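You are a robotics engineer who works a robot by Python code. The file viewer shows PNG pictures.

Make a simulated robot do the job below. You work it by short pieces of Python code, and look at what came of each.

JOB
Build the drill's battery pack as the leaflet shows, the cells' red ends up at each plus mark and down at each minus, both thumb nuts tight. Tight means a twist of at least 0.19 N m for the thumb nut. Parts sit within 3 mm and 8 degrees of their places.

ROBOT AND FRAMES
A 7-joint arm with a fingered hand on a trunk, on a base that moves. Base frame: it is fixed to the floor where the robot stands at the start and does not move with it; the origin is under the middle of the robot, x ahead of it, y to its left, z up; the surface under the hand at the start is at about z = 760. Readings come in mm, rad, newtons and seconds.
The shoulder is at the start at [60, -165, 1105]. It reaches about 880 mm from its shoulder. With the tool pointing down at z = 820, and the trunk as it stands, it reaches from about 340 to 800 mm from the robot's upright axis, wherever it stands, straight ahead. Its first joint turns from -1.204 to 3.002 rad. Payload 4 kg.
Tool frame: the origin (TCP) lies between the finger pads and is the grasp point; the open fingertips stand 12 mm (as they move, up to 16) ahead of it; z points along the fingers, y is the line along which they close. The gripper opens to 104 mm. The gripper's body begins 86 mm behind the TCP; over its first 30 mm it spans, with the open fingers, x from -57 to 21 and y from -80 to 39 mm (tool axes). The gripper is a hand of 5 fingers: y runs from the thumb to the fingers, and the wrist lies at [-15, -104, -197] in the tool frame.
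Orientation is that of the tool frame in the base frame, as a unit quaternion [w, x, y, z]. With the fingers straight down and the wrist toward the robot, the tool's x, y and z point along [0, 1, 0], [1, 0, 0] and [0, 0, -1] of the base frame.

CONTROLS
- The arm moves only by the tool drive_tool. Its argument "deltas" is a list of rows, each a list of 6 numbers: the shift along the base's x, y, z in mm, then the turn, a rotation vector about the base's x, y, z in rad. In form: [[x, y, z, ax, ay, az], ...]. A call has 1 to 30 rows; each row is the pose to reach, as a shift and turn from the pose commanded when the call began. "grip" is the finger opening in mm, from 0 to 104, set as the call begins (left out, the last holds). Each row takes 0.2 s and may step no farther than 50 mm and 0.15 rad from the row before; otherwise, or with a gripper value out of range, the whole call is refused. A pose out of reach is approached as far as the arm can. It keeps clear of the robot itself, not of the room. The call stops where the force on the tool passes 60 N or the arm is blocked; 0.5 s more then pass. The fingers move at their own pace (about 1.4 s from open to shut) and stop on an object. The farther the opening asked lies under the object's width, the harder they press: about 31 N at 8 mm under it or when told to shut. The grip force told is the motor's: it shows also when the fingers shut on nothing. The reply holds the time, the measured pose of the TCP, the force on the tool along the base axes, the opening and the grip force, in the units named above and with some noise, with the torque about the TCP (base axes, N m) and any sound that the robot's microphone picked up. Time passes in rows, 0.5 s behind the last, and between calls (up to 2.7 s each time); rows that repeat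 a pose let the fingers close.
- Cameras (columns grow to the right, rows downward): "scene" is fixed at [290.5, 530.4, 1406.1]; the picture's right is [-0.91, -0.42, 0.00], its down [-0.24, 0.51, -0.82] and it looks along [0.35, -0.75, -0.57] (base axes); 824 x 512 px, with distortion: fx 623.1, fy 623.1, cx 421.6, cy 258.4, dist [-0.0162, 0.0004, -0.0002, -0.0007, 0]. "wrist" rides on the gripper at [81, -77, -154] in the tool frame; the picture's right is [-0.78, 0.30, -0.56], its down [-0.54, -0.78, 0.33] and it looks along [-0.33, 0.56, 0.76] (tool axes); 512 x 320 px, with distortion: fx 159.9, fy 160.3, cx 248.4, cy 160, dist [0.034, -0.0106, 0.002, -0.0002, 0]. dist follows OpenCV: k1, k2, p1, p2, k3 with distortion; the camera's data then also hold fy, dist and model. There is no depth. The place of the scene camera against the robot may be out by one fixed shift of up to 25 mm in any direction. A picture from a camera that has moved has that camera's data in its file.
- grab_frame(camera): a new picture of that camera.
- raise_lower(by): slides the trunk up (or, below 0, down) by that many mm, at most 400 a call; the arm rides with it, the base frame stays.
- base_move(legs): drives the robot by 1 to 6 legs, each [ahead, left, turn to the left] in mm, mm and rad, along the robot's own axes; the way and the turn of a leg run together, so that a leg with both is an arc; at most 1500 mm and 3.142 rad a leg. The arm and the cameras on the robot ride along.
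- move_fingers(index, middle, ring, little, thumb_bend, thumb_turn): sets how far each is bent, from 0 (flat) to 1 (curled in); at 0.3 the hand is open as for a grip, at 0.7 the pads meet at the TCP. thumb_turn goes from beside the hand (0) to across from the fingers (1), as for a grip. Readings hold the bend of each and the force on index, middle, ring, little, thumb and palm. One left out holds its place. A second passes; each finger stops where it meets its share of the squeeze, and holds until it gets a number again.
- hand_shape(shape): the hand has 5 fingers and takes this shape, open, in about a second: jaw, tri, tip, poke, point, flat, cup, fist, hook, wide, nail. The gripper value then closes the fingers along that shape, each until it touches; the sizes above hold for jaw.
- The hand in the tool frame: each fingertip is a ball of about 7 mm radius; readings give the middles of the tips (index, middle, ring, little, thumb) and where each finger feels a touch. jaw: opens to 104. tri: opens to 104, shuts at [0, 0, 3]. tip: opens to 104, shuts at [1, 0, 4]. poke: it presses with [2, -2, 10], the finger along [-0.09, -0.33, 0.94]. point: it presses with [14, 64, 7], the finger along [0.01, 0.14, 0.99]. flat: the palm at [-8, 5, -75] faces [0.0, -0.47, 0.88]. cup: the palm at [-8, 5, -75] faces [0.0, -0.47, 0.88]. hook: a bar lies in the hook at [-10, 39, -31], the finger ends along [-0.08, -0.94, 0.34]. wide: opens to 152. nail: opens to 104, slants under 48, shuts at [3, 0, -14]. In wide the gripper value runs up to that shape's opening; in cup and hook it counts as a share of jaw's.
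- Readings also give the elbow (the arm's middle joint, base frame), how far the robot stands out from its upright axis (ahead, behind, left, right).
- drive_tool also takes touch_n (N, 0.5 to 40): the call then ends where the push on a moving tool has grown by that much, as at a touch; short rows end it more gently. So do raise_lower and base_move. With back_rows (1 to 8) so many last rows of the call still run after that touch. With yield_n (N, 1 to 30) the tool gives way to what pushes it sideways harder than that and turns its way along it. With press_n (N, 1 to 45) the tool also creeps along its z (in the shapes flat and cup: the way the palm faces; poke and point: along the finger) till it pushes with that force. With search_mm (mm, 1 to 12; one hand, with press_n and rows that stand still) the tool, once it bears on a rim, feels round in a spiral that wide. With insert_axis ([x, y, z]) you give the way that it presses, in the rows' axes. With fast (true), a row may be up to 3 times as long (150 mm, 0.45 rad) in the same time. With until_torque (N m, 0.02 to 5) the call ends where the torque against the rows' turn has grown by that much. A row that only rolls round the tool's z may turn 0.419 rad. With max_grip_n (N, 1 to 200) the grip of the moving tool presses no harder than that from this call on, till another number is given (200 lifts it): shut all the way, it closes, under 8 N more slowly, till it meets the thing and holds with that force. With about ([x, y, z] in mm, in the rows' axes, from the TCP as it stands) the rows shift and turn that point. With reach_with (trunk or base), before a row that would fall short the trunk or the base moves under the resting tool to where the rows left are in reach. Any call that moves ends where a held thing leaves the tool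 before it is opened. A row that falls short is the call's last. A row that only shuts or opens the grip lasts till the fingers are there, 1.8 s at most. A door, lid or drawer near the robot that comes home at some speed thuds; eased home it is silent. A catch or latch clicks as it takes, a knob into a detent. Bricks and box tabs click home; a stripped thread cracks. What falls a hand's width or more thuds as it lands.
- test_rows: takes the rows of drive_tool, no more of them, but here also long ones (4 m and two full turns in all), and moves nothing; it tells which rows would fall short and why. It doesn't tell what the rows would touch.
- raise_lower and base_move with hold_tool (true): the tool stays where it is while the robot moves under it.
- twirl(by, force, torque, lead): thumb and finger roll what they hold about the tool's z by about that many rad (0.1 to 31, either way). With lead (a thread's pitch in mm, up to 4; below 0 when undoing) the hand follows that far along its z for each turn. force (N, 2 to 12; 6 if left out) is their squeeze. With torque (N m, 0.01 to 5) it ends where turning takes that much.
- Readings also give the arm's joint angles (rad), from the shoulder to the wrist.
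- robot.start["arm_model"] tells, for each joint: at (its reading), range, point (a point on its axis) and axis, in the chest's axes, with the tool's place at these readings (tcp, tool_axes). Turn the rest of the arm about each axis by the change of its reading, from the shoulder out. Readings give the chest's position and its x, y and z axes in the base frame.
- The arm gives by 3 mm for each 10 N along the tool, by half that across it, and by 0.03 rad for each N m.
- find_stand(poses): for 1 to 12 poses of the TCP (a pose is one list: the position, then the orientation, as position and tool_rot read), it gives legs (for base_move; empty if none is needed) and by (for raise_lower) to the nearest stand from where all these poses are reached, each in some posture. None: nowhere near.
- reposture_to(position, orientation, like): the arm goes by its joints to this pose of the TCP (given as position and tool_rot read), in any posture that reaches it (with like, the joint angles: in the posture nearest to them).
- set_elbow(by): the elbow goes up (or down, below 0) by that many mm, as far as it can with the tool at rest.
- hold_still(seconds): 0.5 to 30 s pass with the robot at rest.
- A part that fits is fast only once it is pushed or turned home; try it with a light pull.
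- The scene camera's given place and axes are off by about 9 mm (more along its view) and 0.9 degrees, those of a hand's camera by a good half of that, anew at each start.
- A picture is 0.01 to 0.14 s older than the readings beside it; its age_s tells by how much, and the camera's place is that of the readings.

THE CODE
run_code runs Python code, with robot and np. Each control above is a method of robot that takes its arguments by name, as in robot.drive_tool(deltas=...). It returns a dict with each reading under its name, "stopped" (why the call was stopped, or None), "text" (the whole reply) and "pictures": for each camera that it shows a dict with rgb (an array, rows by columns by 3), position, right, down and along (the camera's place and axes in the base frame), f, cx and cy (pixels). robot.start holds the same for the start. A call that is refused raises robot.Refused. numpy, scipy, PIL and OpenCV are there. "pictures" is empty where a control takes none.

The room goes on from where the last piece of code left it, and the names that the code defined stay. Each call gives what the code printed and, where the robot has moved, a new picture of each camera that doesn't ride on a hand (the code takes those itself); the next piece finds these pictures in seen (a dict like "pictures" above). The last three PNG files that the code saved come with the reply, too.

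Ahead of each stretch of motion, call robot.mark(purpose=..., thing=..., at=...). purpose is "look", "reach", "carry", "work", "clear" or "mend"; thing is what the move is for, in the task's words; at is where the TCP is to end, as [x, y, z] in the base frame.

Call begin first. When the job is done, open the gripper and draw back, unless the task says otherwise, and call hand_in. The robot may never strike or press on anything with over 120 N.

Request:
begin()

```text
The code runs in /workdir/runs/start0.
time: 0.0
position: [371.9, -367.6, 1140.2]
tool_rot: [-0.001, 0.707, 0.708, 0.0]
wrist_force: [0.5, -0.1, -0.7]
moment: [-0.02, -0.01, 0.01]
width: 103.5
grip_force: 0.1
shape: jaw
bend: [0.3, 0.3, 0.3, 0.3, 0.3, 0.97]
finger forces: [0.0, 0.0, 0.0, 0.0, 0.1, 0.0]
fingertips: [[5.8, 58.3, 3.0], [-10.7, 58.2, 3.9], [-27.3, 58.9, 0.3], [-43.0, 56.8, -18.9], [-0.7, -59.2, 2.2]]
joint angles: [0.325, 1.557, 0.536, 2.049, 1.656, -1.768, 0.478]
elbow: [75.4, -506.6, 1116.3]
trunk travel left (down, up): [-600.0, 310.0]
robot x, y, heading: [1.0, -1.6, -0.004]
stands out: [447.0, 240.0, 240.0, 575.0]
chest position: [0.8, -4.4, 1104.7]
chest axes: [[1.0, 0.0, -0.001], [0.0, 1.0, 0.0039], [0.001, -0.0039, 1.0]]
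at 0 s; pictures: scene
```

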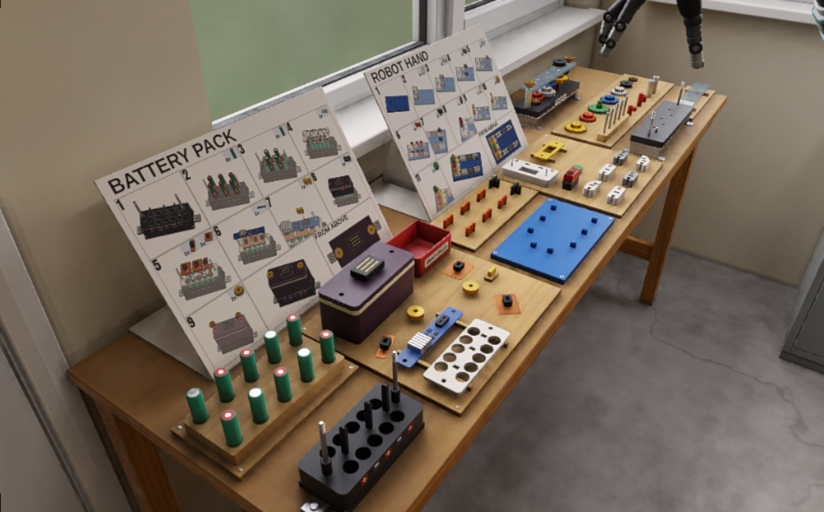

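```python
from PIL import Image
import cv2, json
print(robot.start.keys())
print(robot.start['arm_model'])
s=robot.grab_frame(camera='scene')
print(s.keys()); p=s['pictures']['scene']; print({k:v for k,v in p.items() if k!='rgb'})
w=robot.grab_frame(camera='wrist'); pw=w['pictures']['wrist']; print({k:v for k,v in pw.items() if k!='rgb'})
def save(img,name,box=None,scale=1):
    im=Image.fromarray(np.asarray(img).astype(np.uint8))
    if box: im=im.crop(box)
    if scale!=1: im=im.resize((int(im.width*scale),int(im.height*scale)),Image.LANCZOS)
    im.save(name)
save(p['rgb'],'a.png',(80,80,410,380),4)
save(p['rgb'],'b.png',(160,200,580,512),3.5)
save(pw['rgb'],'c.png',None,2.5)
```

```text
dict_keys(['stopped', 'text', 'time', 'position', 'tool_rot', 'wrist_force', 'moment', 'width', 'grip_force', 'shape', 'bend', 'finger forces', 'fingertips', 'joint angles', 'elbow', 'trunk travel left (down, up)', 'robot x, y, heading', 'stands out', 'chest position', 'chest axes', 'pictures', 'arm_model'])
{'at': [0.32393, 1.55614, 0.53582, 2.04902, 1.65649, -1.76784, 0.47857], 'range': [[-1.15192, 2.96706], [-0.40143, 2.56563], [-2.56563, 2.56563], [0.03491, 2.51327], [-2.86234, 2.86234], [-2.00713, 2.00713], [-3.00197, 3.00197]], 'point': [[58.9, -90.7, 0.3], [58.9, -160.7, 0.6], [59.4, -262.7, -0.4], [73.5, -500.8, 12.4], [138.7, -471.9, 88.6], [264.1, -372.6, 236.1], [297.3, -372.9, 192.2]], 'axis': [[0.0, -1.0, 0.0039], [-0.9477, -0.0012, -0.3192], [0.0047, -0.9999, -0.01], [-0.7583, -0.0101, 0.6518], [0.5766, 0.4562, 0.6778], [0.368, -0.8857, 0.283], [0.6025, -0.0047, -0.7981]], 'slides': [False, False, False, False, False, False, False], 'tcp': [368.7, -358.8, 38.8], 'tool_axes': [[-0.0005, 1.0, -0.0063], [1.0, 0.0005, 0.0008], [0.0008, -0.0063, -1.0]]}
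dict_keys(['stopped', 'text', 'taken', 'pictures'])
{'position': array([ 290.5,  530.4, 1406.1]), 'right': array([-0.9063, -0.4227,  0.    ]), 'down': array([-0.2395,  0.5135, -0.824 ]), 'along': array([ 0.3483, -0.7468, -0.5666]), 'f': 623.1, 'cx': 421.6, 'cy': 258.4, 'fy': 623.1, 'dist': array([-0.0162,  0.0004, -0.0002, -0.0007,  0.    ]), 'model': 'radial', 'age_s': 0.06}
{'position': array([ 293.3, -284.8, 1295.2]), 'right': array([ 0.2975, -0.7768,  0.555 ]), 'down': array([-0.7768, -0.5349, -0.3322]), 'along': array([ 0.555 , -0.3323, -0.7627]), 'f': 159.9, 'cx': 248.4, 'cy': 160.0, 'fy': 160.3, 'dist': array([ 0.034 , -0.0106,  0.002 , -0.0002,  0.    ]), 'model': 'radial', 'age_s': 0.039}
at 0 s; pictures: a.png, b.png, c.png
```

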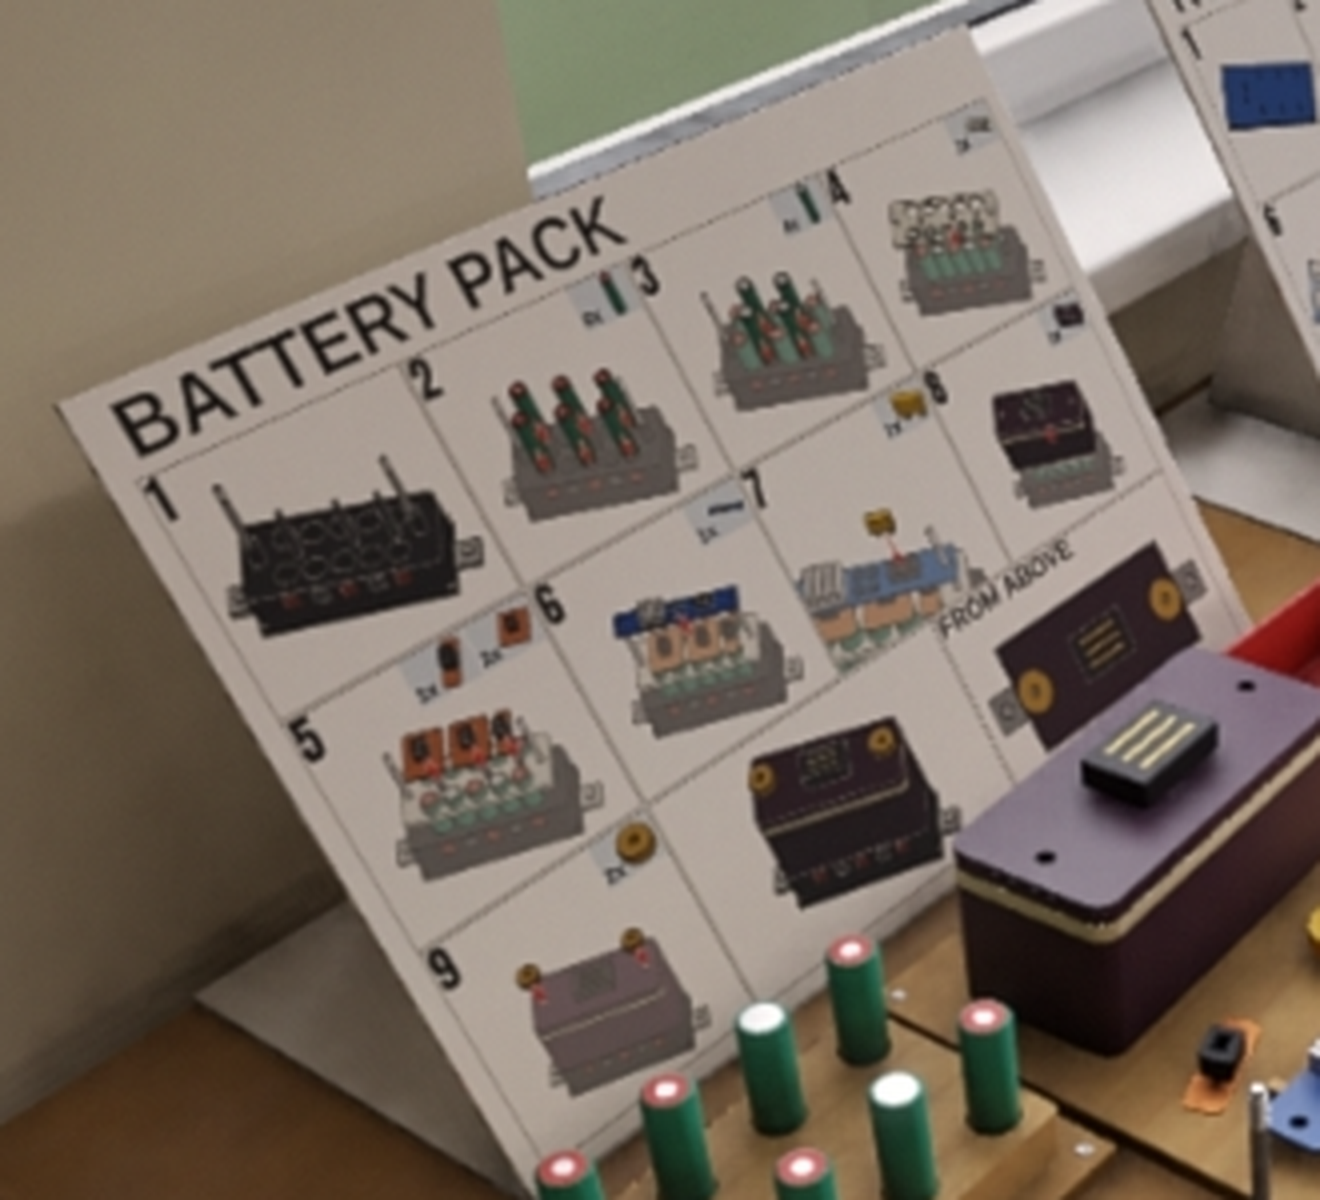

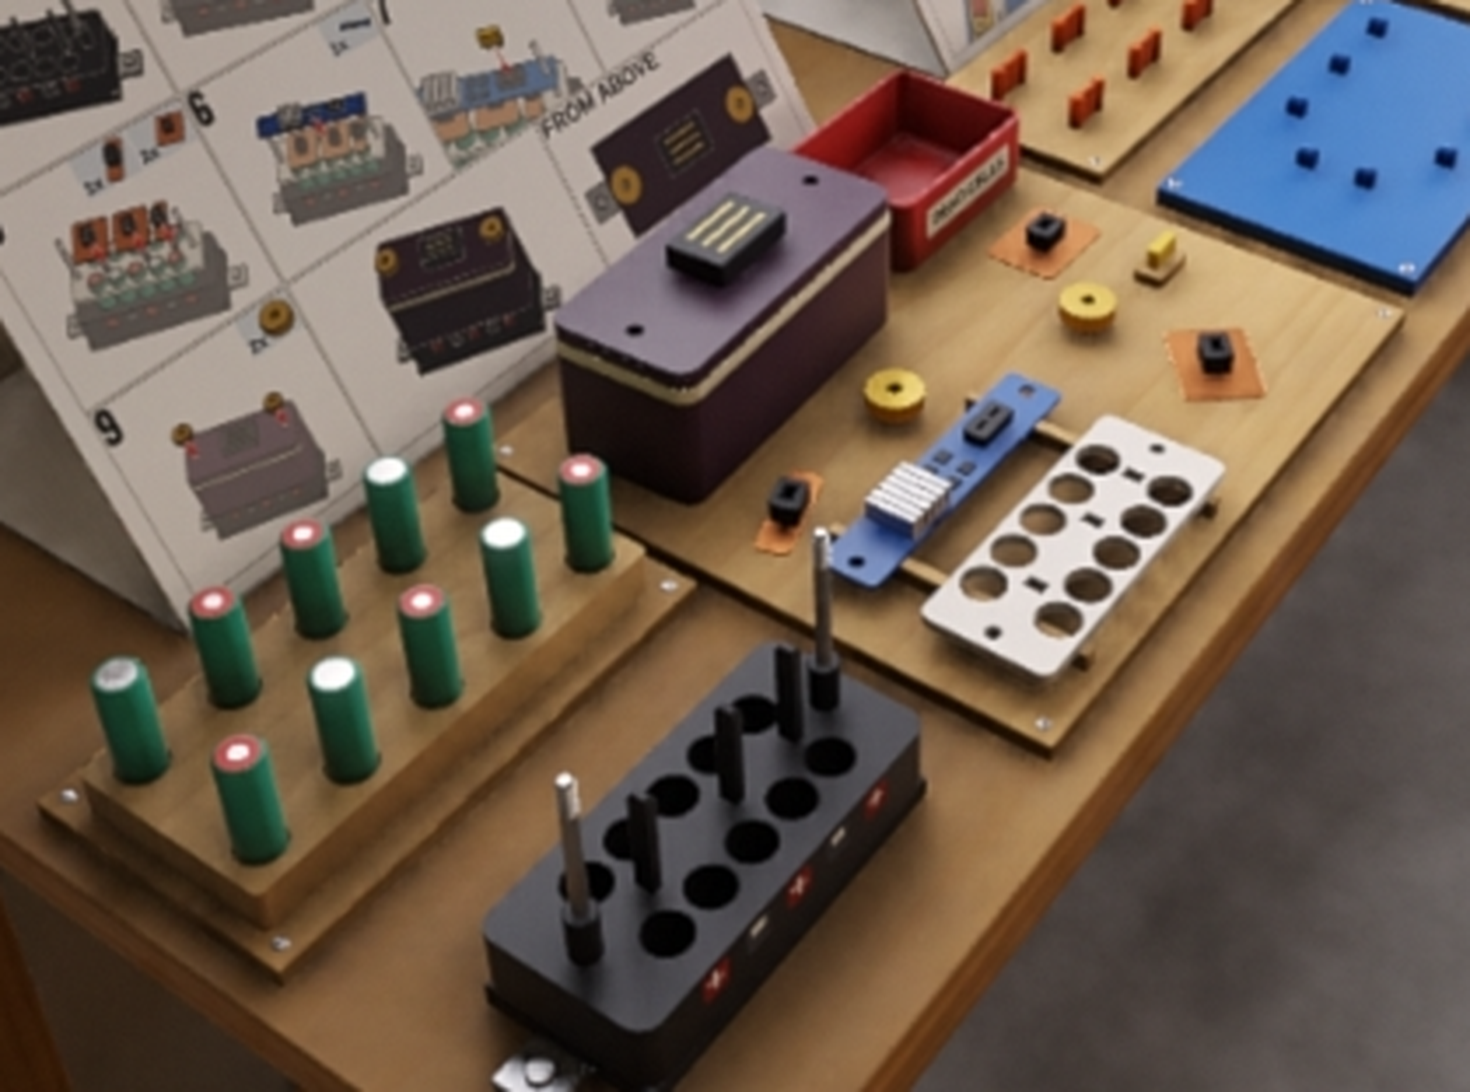

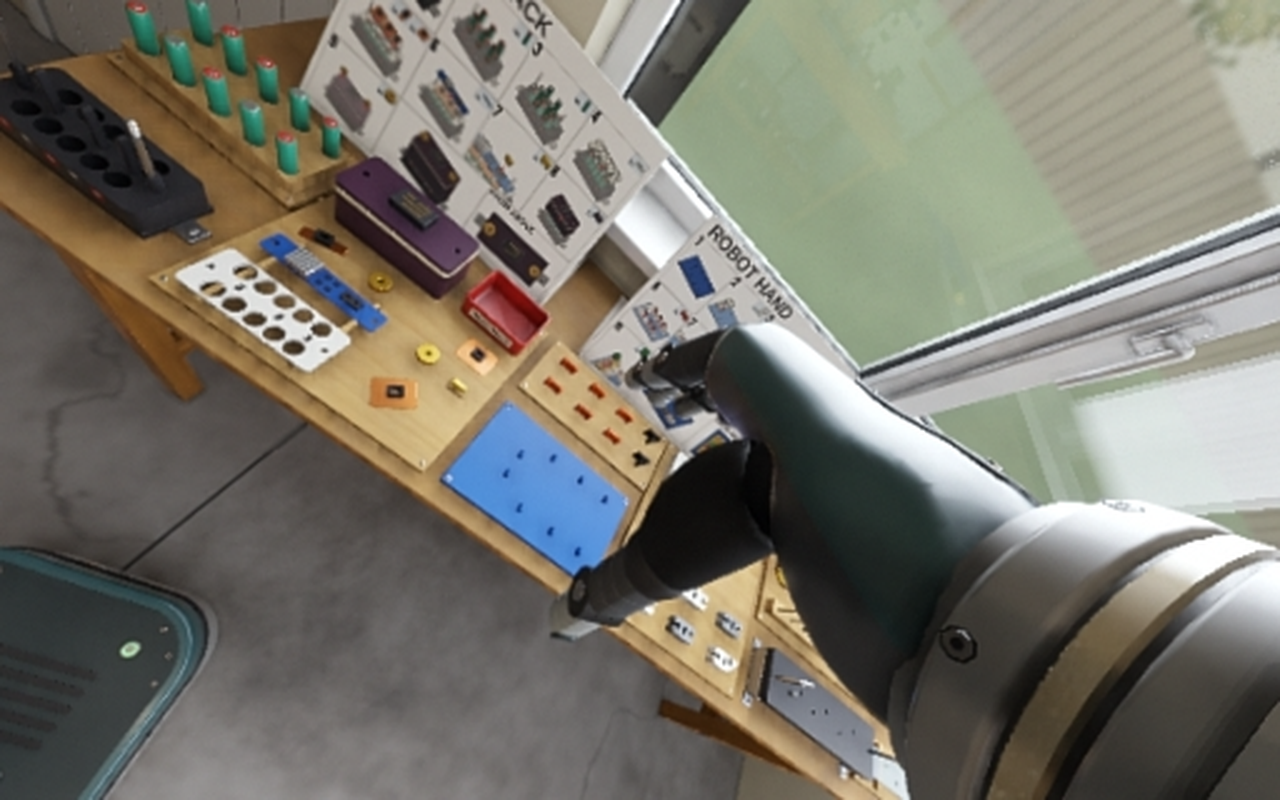

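```python
def avg(cam,n=8):
    acc=None
    for i in range(n):
        q=robot.grab_frame(camera=cam)['pictures'][cam]
        acc=q['rgb'].astype(float) if acc is None else acc+q['rgb']
    q=dict(q); q['rgb']=acc/n
    return q
S0=avg('scene',16); W0=avg('wrist',16)
print(robot.grab_frame(camera='scene')['text'])
def K(p): return np.array([[p['f'],0,p['cx']],[0,p['fy'],p['cy']],[0,0,1.]])
def Rc(p): return np.array([p['right'],p['down'],p['along']]).T
def ray(p,uv):
    u=cv2.undistortPoints(np.array(uv,float).reshape(-1,1,2),K(p),np.array(p['dist'])).reshape(-1,2)
    d=np.c_[u,np.ones(len(u))]@Rc(p).T
    return d/np.linalg.norm(d,axis=1,keepdims=True)
def onz(p,uv,z):
    d=ray(p,uv); t=(z-p['position'][2])/d[:,2]
    return p['position']+d*t[:,None]
def proj(p,X):
    X=np.array(X,float).reshape(-1,3); c=(X-p['position'])@Rc(p)
    return cv2.projectPoints(c,np.zeros(3),np.zeros(3),K(p),np.array(p['dist']))[0].reshape(-1,2)
def tri(obs):
    A=np.zeros((3,3));b=np.zeros(3)
    for p,uv in obs:
        d=ray(p,uv)[0];M=np.eye(3)-np.outer(d,d);A+=M;b+=M@p['position']
    X=np.linalg.solve(A,b)
    return X,[np.round(proj(p,X)[0]-uv,1) for p,uv in obs]
src=np.float32([[94.5,181],[322,86.5],[400,243],[214,380]])
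dst=np.float32([[0,0],[1600,0],[1600,1300],[0,1300]])
H=cv2.getPerspectiveTransform(src,dst)
im=cv2.warpPerspective(S0['rgb'].astype(np.float32),H,(1600,1300),flags=cv2.INTER_LANCZOS4)
save(np.clip(im*1.3,0,255),'a.png')
save(np.clip(S0['rgb']*1.2,0,255),'b.png',(280,340,450,512),8)
save(np.clip(S0['rgb'],0,255),'c.png',(360,240,560,410),7)
```

```text
taken
at 0 s; pictures: a.png, b.png, c.png
```

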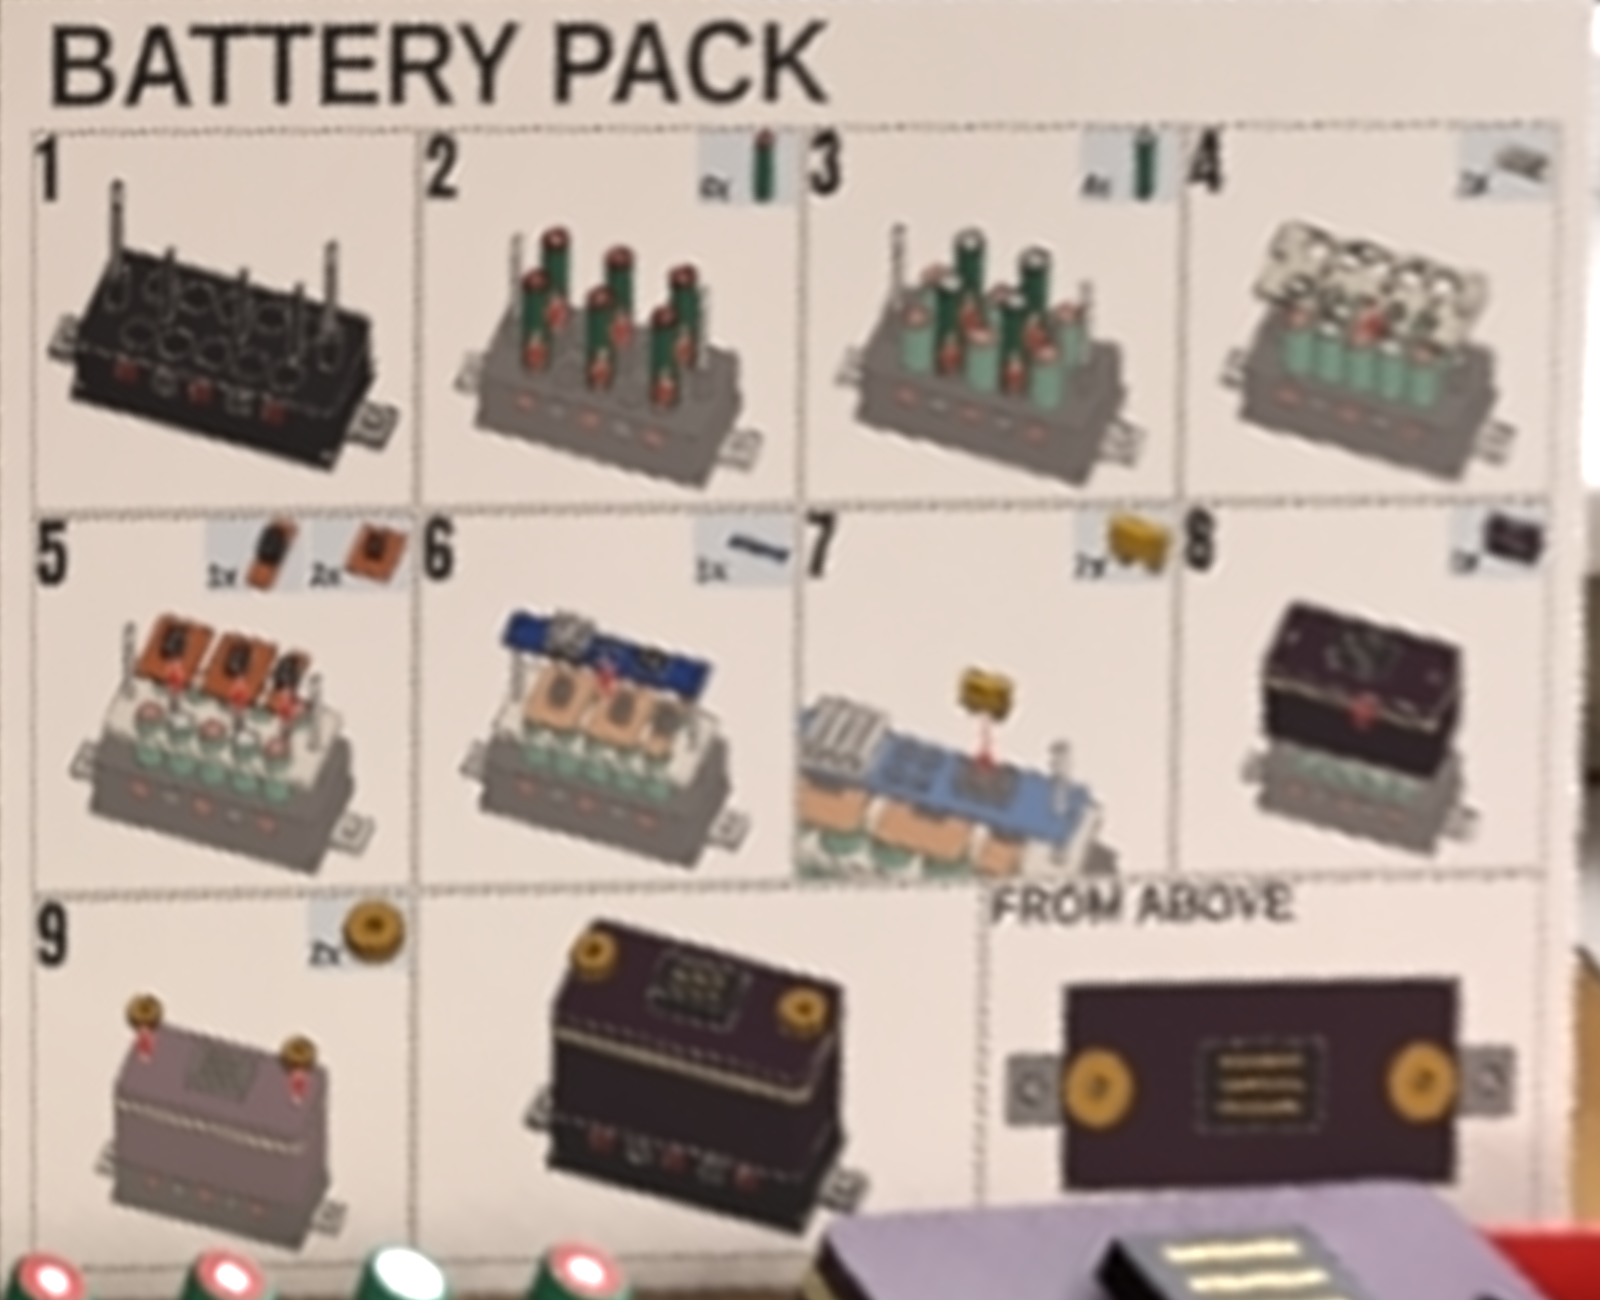

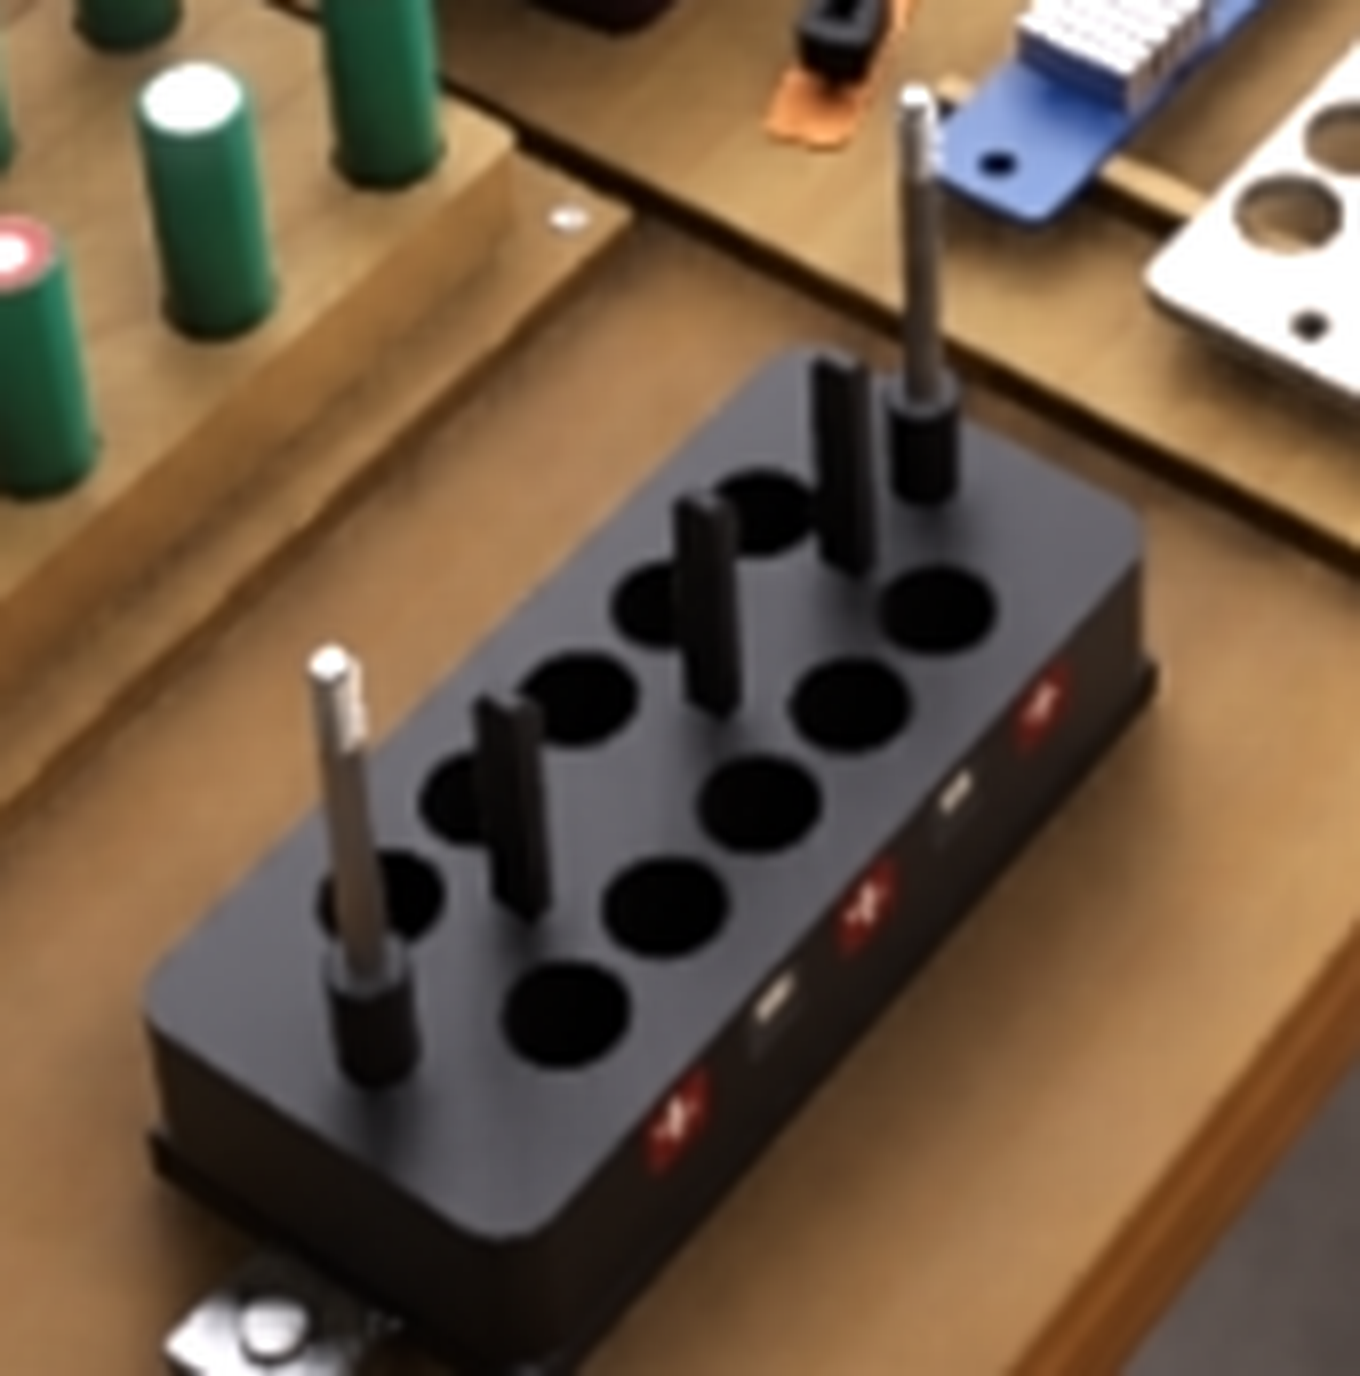

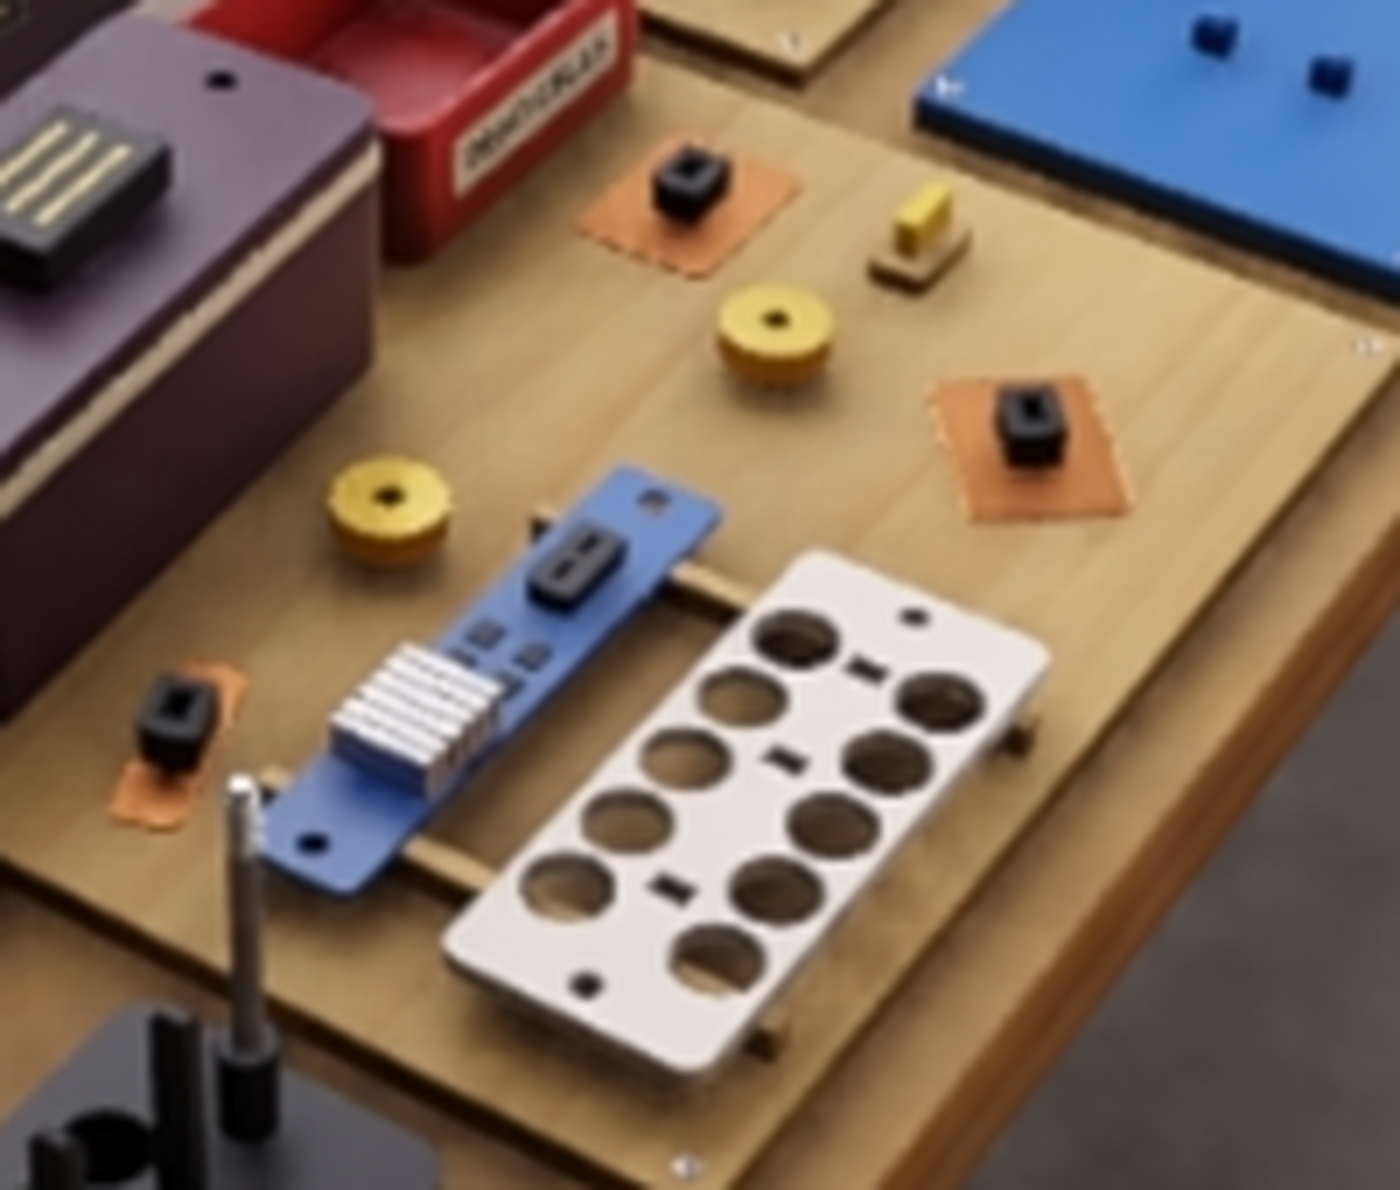

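```python
save(W0['rgb'],'a.png',(0,0,230,200),7)
def ortho(p,z,x0,x1,y0,y1,s=3):
    # picture: up=+x, left=+y
    xs=np.arange(x1,x0,-1/s); ys=np.arange(y1,y0,-1/s)
    X,Y=np.meshgrid(xs,ys,indexing='ij')
    P=np.c_[X.ravel(),Y.ravel(),np.full(X.size,z)]
    c=(P-p['position'])@Rc(p); a=c[:,0]/c[:,2]; b=c[:,1]/c[:,2]; r2=a*a+b*b
    k1,k2,p1,p2,k3=p['dist']; g=1+k1*r2+k2*r2*r2
    u=p['f']*(a*g+2*p1*a*b+p2*(r2+2*a*a))+p['cx']; v=p['fy']*(b*g+p1*(r2+2*b*b)+2*p2*a*b)+p['cy']
    bad=(c[:,2]<1)|(r2>4.5); u[bad]=-10
    im=cv2.remap(p['rgb'].astype(np.float32),u.reshape(X.shape).astype(np.float32),v.reshape(X.shape).astype(np.float32),cv2.INTER_CUBIC)
    return np.clip(im,0,255).astype(np.uint8)
def grid(im,x0,x1,y0,y1,s,step=50):
    im=im.copy()
    for x in np.arange(np.ceil(x0/step)*step,x1,step):
        r=int(round((x1-x)*s)); cv2.line(im,(0,r),(12,r),(0,255,255),1); cv2.putText(im,'%d'%x,(14,r+4),0,0.45,(0,255,255),1)
        for y in np.arange(np.ceil(y0/step)*step,y1,step):
            c=int(round((y1-y)*s)); cv2.drawMarker(im,(c,r),(0,255,255),cv2.MARKER_CROSS,7,1)
    for y in np.arange(np.ceil(y0/step)*step,y1,step):
        c=int(round((y1-y)*s)); cv2.putText(im,'%d'%y,(c-12,14),0,0.45,(0,255,255),1)
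    return im
B=(380,900,-400,350)
save(grid(ortho(S0,760,*B,2),*B,2),'b.png')
save(grid(ortho(W0,760,*B,2),*B,2),'c.png')
```

```text
at 0 s; pictures: a.png, b.png, c.png
```

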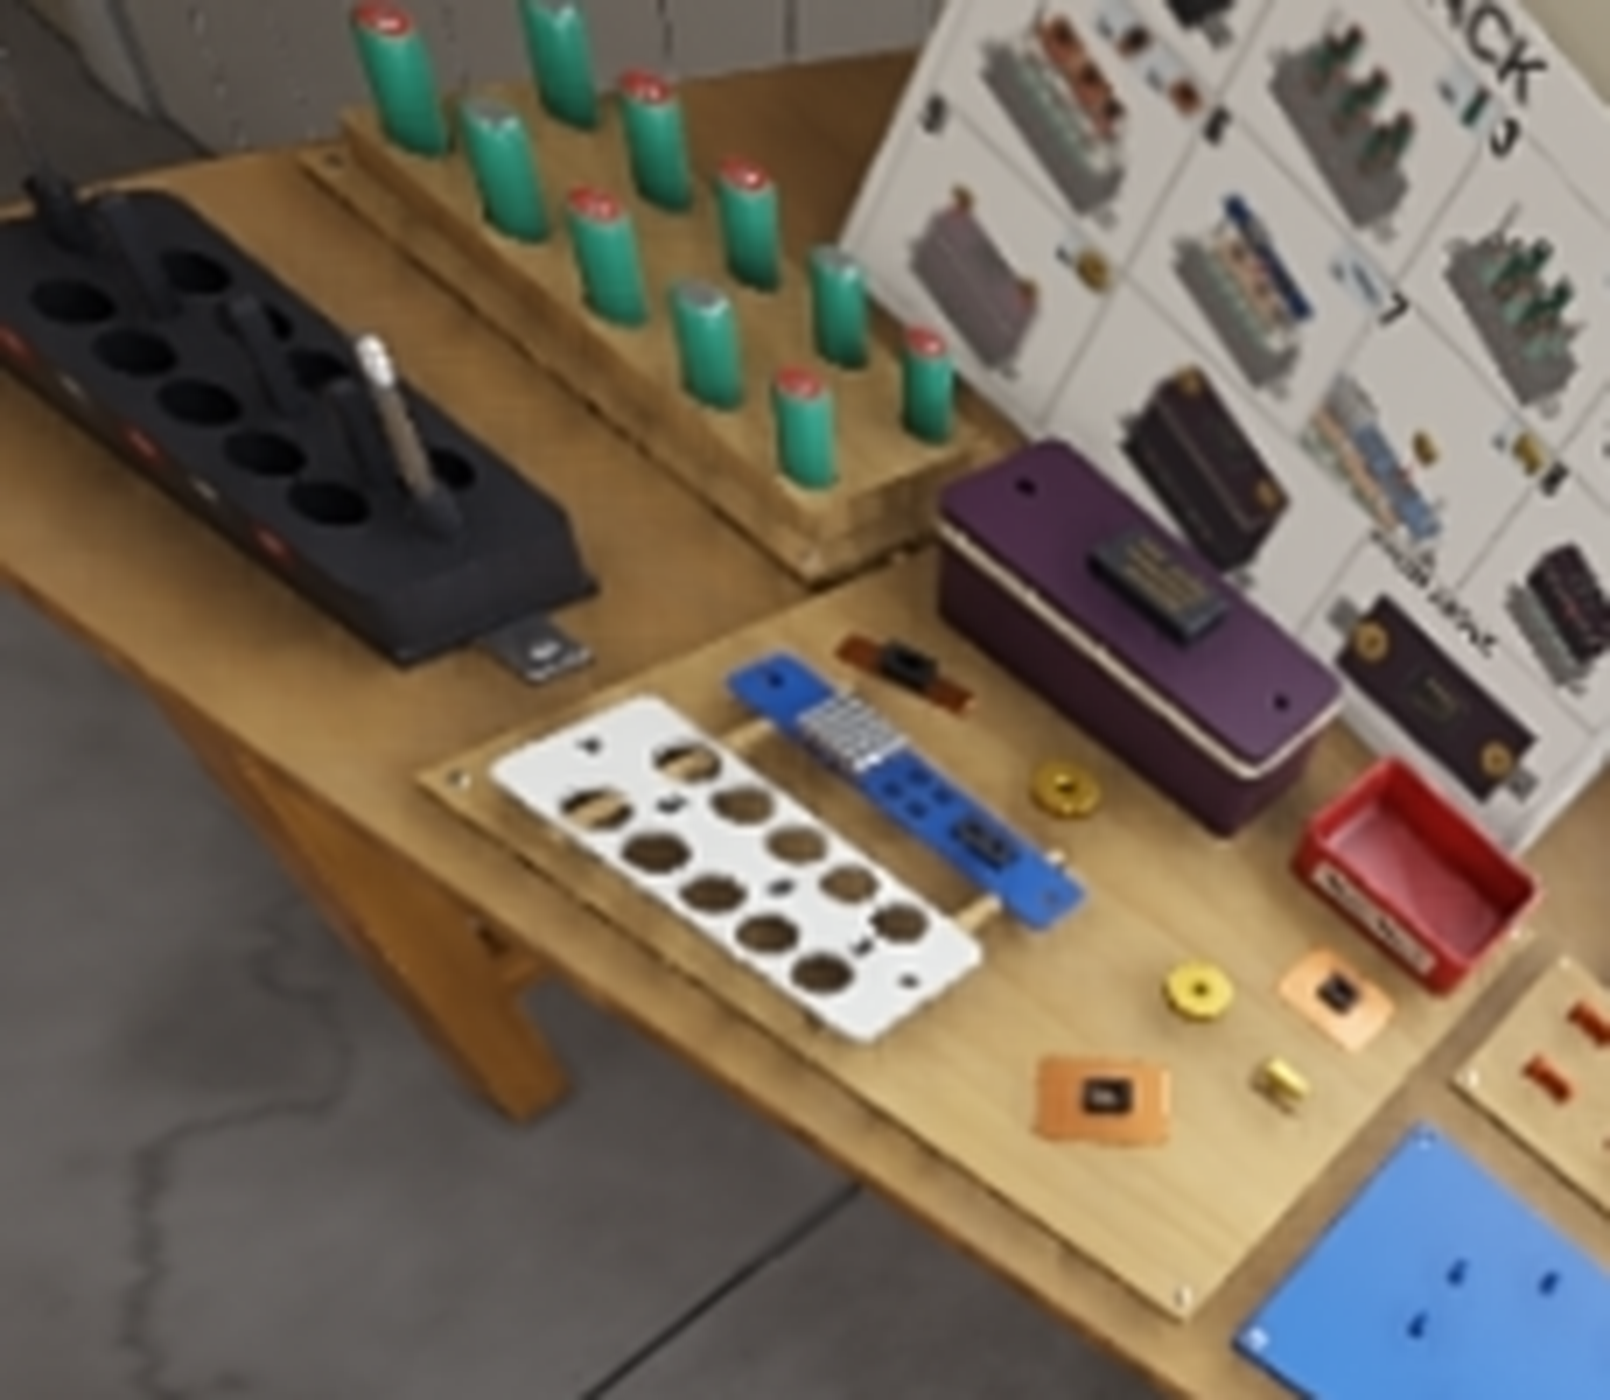

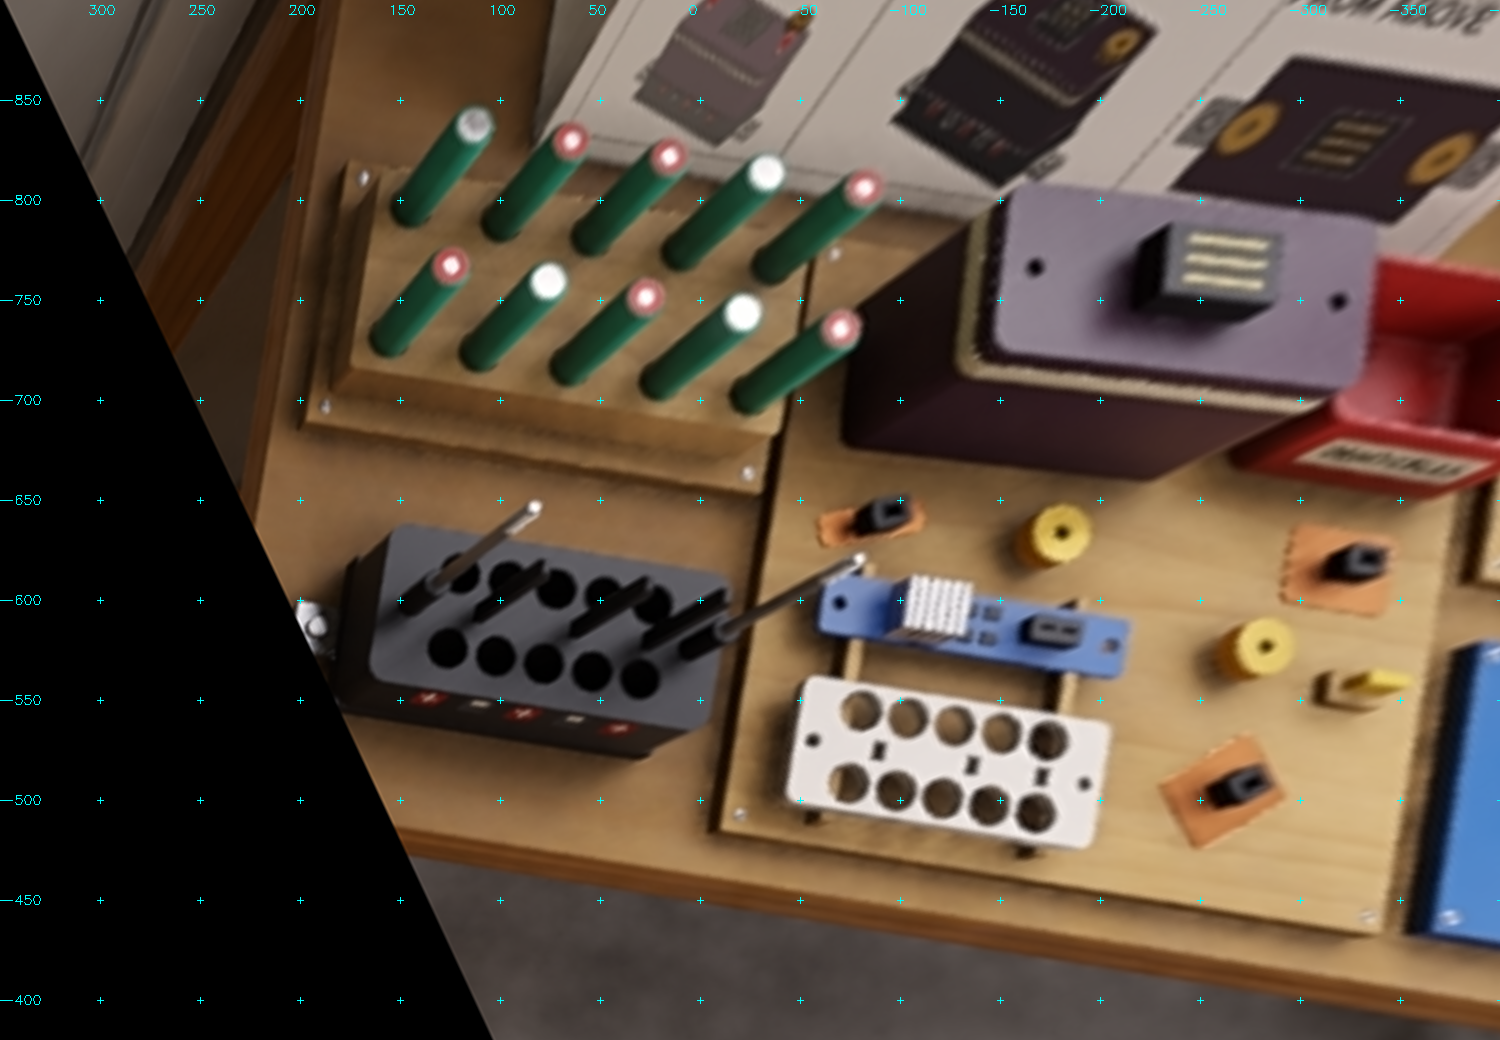

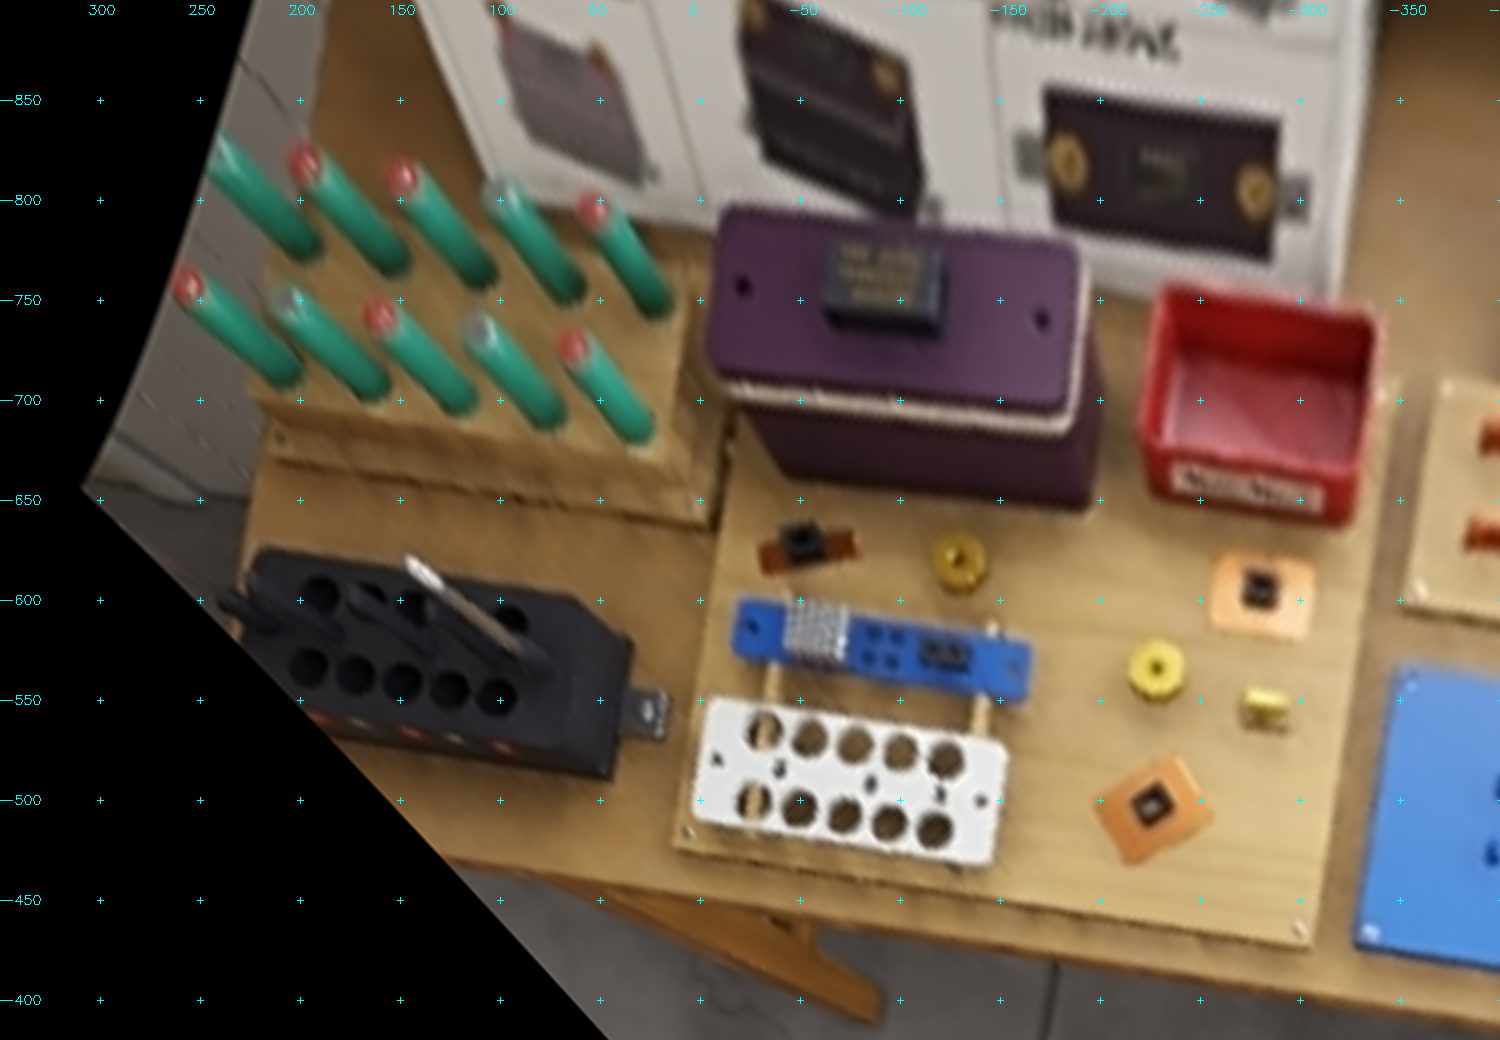

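```python
from scipy.spatial.transform import Rotation as Rot
R0=np.array([[0,1,0],[1,0,0],[0,0,-1.]]).T
def Ry(yaw): return Rot.from_euler('z',yaw).as_matrix()@R0
def quat(R): q=Rot.from_matrix(R).as_quat(); return [float(q[3]),float(q[0]),float(q[1]),float(q[2])]
def q2R(q): return Rot.from_quat([q[1],q[2],q[3],q[0]]).as_matrix()
th=-0.14
for name,poses in dict(
  a=[[760,185,830,th],[680,10,830,th],[570,150,830,th],[500,-70,775,th],[495,-230,775,th+0.6],[545,-290,780,th],[690,-120,830,th],[570,110,950,th]],
  b=[[760,185,830,th+1.57],[680,10,830,th+1.57],[570,150,830,th+1.57],[495,-230,775,th+0.6+1.57],[620,-60,775,th+1.57],[600,-280,775,th+1.57]],
  c=[[760,185,830,th+.8],[680,10,830,th+.8],[570,150,830,th+.8],[570,150,830,th-.8]]).items():
    r=robot.find_stand(poses=[list(map(float,p[:3]))+quat(Ry(p[3])) for p in poses]); print(name,r['text'])
print(robot.start['text'])
```

```text
a legs: [[150.0, 150.0, 0.0]]
by: 100.0
b legs: [[225.0, 75.0, 0.0]]
by: 0.0
c legs: [[150.0, 75.0, 0.0]]
by: 0.0
time: 0.0
position: [371.9, -367.6, 1140.2]
tool_rot: [-0.001, 0.707, 0.708, 0.0]
wrist_force: [0.5, -0.1, -0.7]
moment: [-0.02, -0.01, 0.01]
width: 103.5
grip_force: 0.1
shape: jaw
bend: [0.3, 0.3, 0.3, 0.3, 0.3, 0.97]
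finger forces: [0.0, 0.0, 0.0, 0.0, 0.1, 0.0]
fingertips: [[5.8, 58.3, 3.0], [-10.7, 58.2, 3.9], [-27.3, 58.9, 0.3], [-43.0, 56.8, -18.9], [-0.7, -59.2, 2.2]]
joint angles: [0.325, 1.557, 0.536, 2.049, 1.656, -1.768, 0.478]
elbow: [75.4, -506.6, 1116.3]
trunk travel left (down, up): [-600.0, 310.0]
robot x, y, heading: [1.0, -1.6, -0.004]
stands out: [447.0, 240.0, 240.0, 575.0]
chest position: [0.8, -4.4, 1104.7]
chest axes: [[1.0, 0.0, -0.001], [0.0, 1.0, 0.0039], [0.001, -0.0039, 1.0]]
at 0 s; pictures: scene
```

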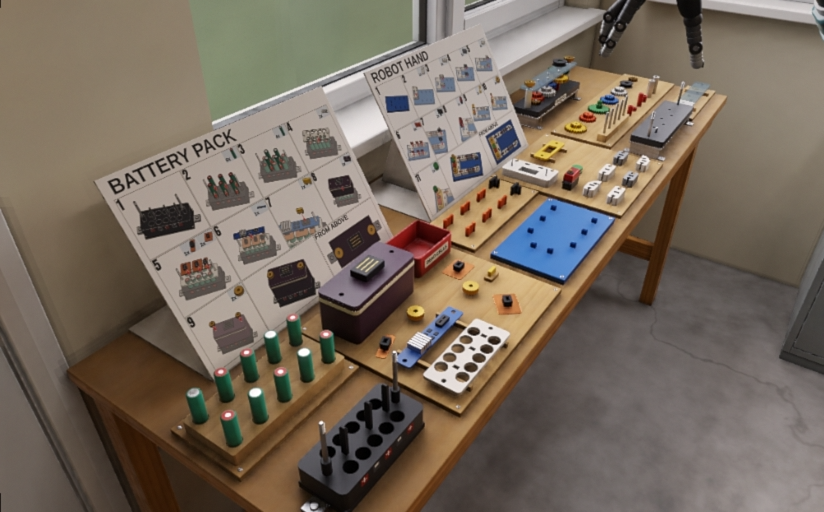

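```python
AM=robot.start['arm_model']
q_at=np.array(AM['at']); PT=np.array(AM['point']); AX=np.array(AM['axis']); AX/=np.linalg.norm(AX,axis=1,keepdims=True); RG=np.array(AM['range'])
T_at=np.array(AM['tcp']); R_at=np.array(AM['tool_axes']).T
def fk(q):
    R=np.eye(3);t=np.zeros(3);pts=[];axs=[]
    for i in range(7):
        p=R@PT[i]+t; a=R@AX[i]; pts.append(p); axs.append(a)
        Ri=Rot.from_rotvec(a*(q[i]-q_at[i])).as_matrix()
        R=Ri@R; t=Ri@(t-p)+p
    return R@T_at+t,R@R_at,np.array(pts),np.array(axs)
def ik(P,R,q0,n=80):
    q=q0.copy(); mid=RG.mean(1); half=(RG[:,1]-RG[:,0])/2
    for it in range(n):
        p,r,pts,axs=fk(q)
        e=np.r_[(P-p)/300,Rot.from_matrix(R@r.T).as_rotvec()]
        J=np.r_[np.cross(axs,p-pts).T/300,axs.T]
        Jp=J.T@np.linalg.inv(J@J.T+1e-3*np.eye(6))
        u=(q-mid)/half
        dq=Jp@e+(np.eye(7)-Jp@J)@(-0.3*u**5)
        m=np.abs(dq).max()
        if m>0.3: dq*=0.3/m
        q=np.clip(q+dq,RG[:,0],RG[:,1])
        if m<1e-3: break
    p,r,pts,axs=fk(q)
    err=np.linalg.norm(P-p)+300*np.linalg.norm(Rot.from_matrix(R@r.T).as_rotvec())
    return q,err,np.minimum(q-RG[:,0],RG[:,1]-q).min(),pts
poses=[[760,185,830,th],[680,10,830,th],[570,150,830,th],[570,60,830,th],[500,-70,775,th],[495,-230,775,th+0.6],[545,-290,780,th],[690,-120,830,th],[570,110,950,th],
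 [760,185,830,th+1.57],[570,150,830,th+1.57],[495,-230,775,th+0.6+1.57],[620,-60,775,th+1.57],[600,-280,775,th+1.57],[570,150,900,th-.8],[570,150,830,th+.8]]
for st in [(100,150,0,0),(100,200,-.14,0),(130,200,-.14,0),(130,200,-.14,100),(130,260,-.14,100),(130,200,0,100),(130,200,0.2,100),(130,200,0,200)]:
    C=np.array([st[0],st[1],1105+st[3]]); Rz=Rot.from_euler('z',st[2]).as_matrix()
    out=[]
    for p in poses:
        q,e,m,_=ik(Rz.T@(np.array(p[:3])-C),Rz.T@Ry(p[3]),q_at)
        out.append('%.2f%s'%(m,'!' if e>3 else ' '))
    print(st,' '.join(out))
B2=(-300,1200,-700,900)
save(grid(ortho(W0,0,*B2,0.7),*B2,0.7,200),'a.png')
save(grid(ortho(S0,0,-300,1200,-1500,900,0.5),-300,1200,-1500,900,0.5,200),'b.png')
```

```text
(100, 150, 0, 0) 0.00! 0.04  0.00! 0.03  0.11  0.54  0.61  0.17  0.00! 0.00! 0.00! 0.40  0.73  0.47  0.00! 0.00!
(100, 200, -0.14, 0) 0.00! 0.00! 0.00! 0.01  0.22  0.72  0.79  0.08  0.00! 0.00! 0.00! 0.31  0.66  0.35  0.00! 0.00!
(130, 200, -0.14, 0) 0.00! 0.02  0.00! 0.04  0.14  0.64  0.71  0.14  0.00! 0.00! 0.00! 0.33  0.69  0.39  0.00! 0.00!
(130, 200, -0.14, 100) 0.00! 0.00! 0.00! 0.36  0.34  0.81  0.88  0.87  0.00! 0.00! 0.71  0.42  0.74  0.43  0.00! 0.47 
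(130, 260, -0.14, 100) 0.00! 0.76  0.37  0.36  0.42  0.90  1.02  0.98  0.08  0.00! 0.72  0.33  0.67  0.05! 0.00! 0.46 
(130, 200, 0, 100) 0.00! 0.65  0.35  0.29  0.29  0.77  0.84  0.80  0.05  0.00! 0.63  0.45  0.76  0.45  0.00! 0.39 
(130, 200, 0.2, 100) 0.00! 0.55  0.25  0.20  0.25  0.67  0.79  0.71  0.05  0.83  0.52  0.45  0.78  0.45  0.00! 0.29 
(130, 200, 0, 200) 0.00! 0.86  0.58  0.52  0.57  0.87  0.88  1.01  0.28  0.58  0.84  0.48  0.79  0.30! 0.00! 0.61
at 0 s; pictures: a.png, b.png
```

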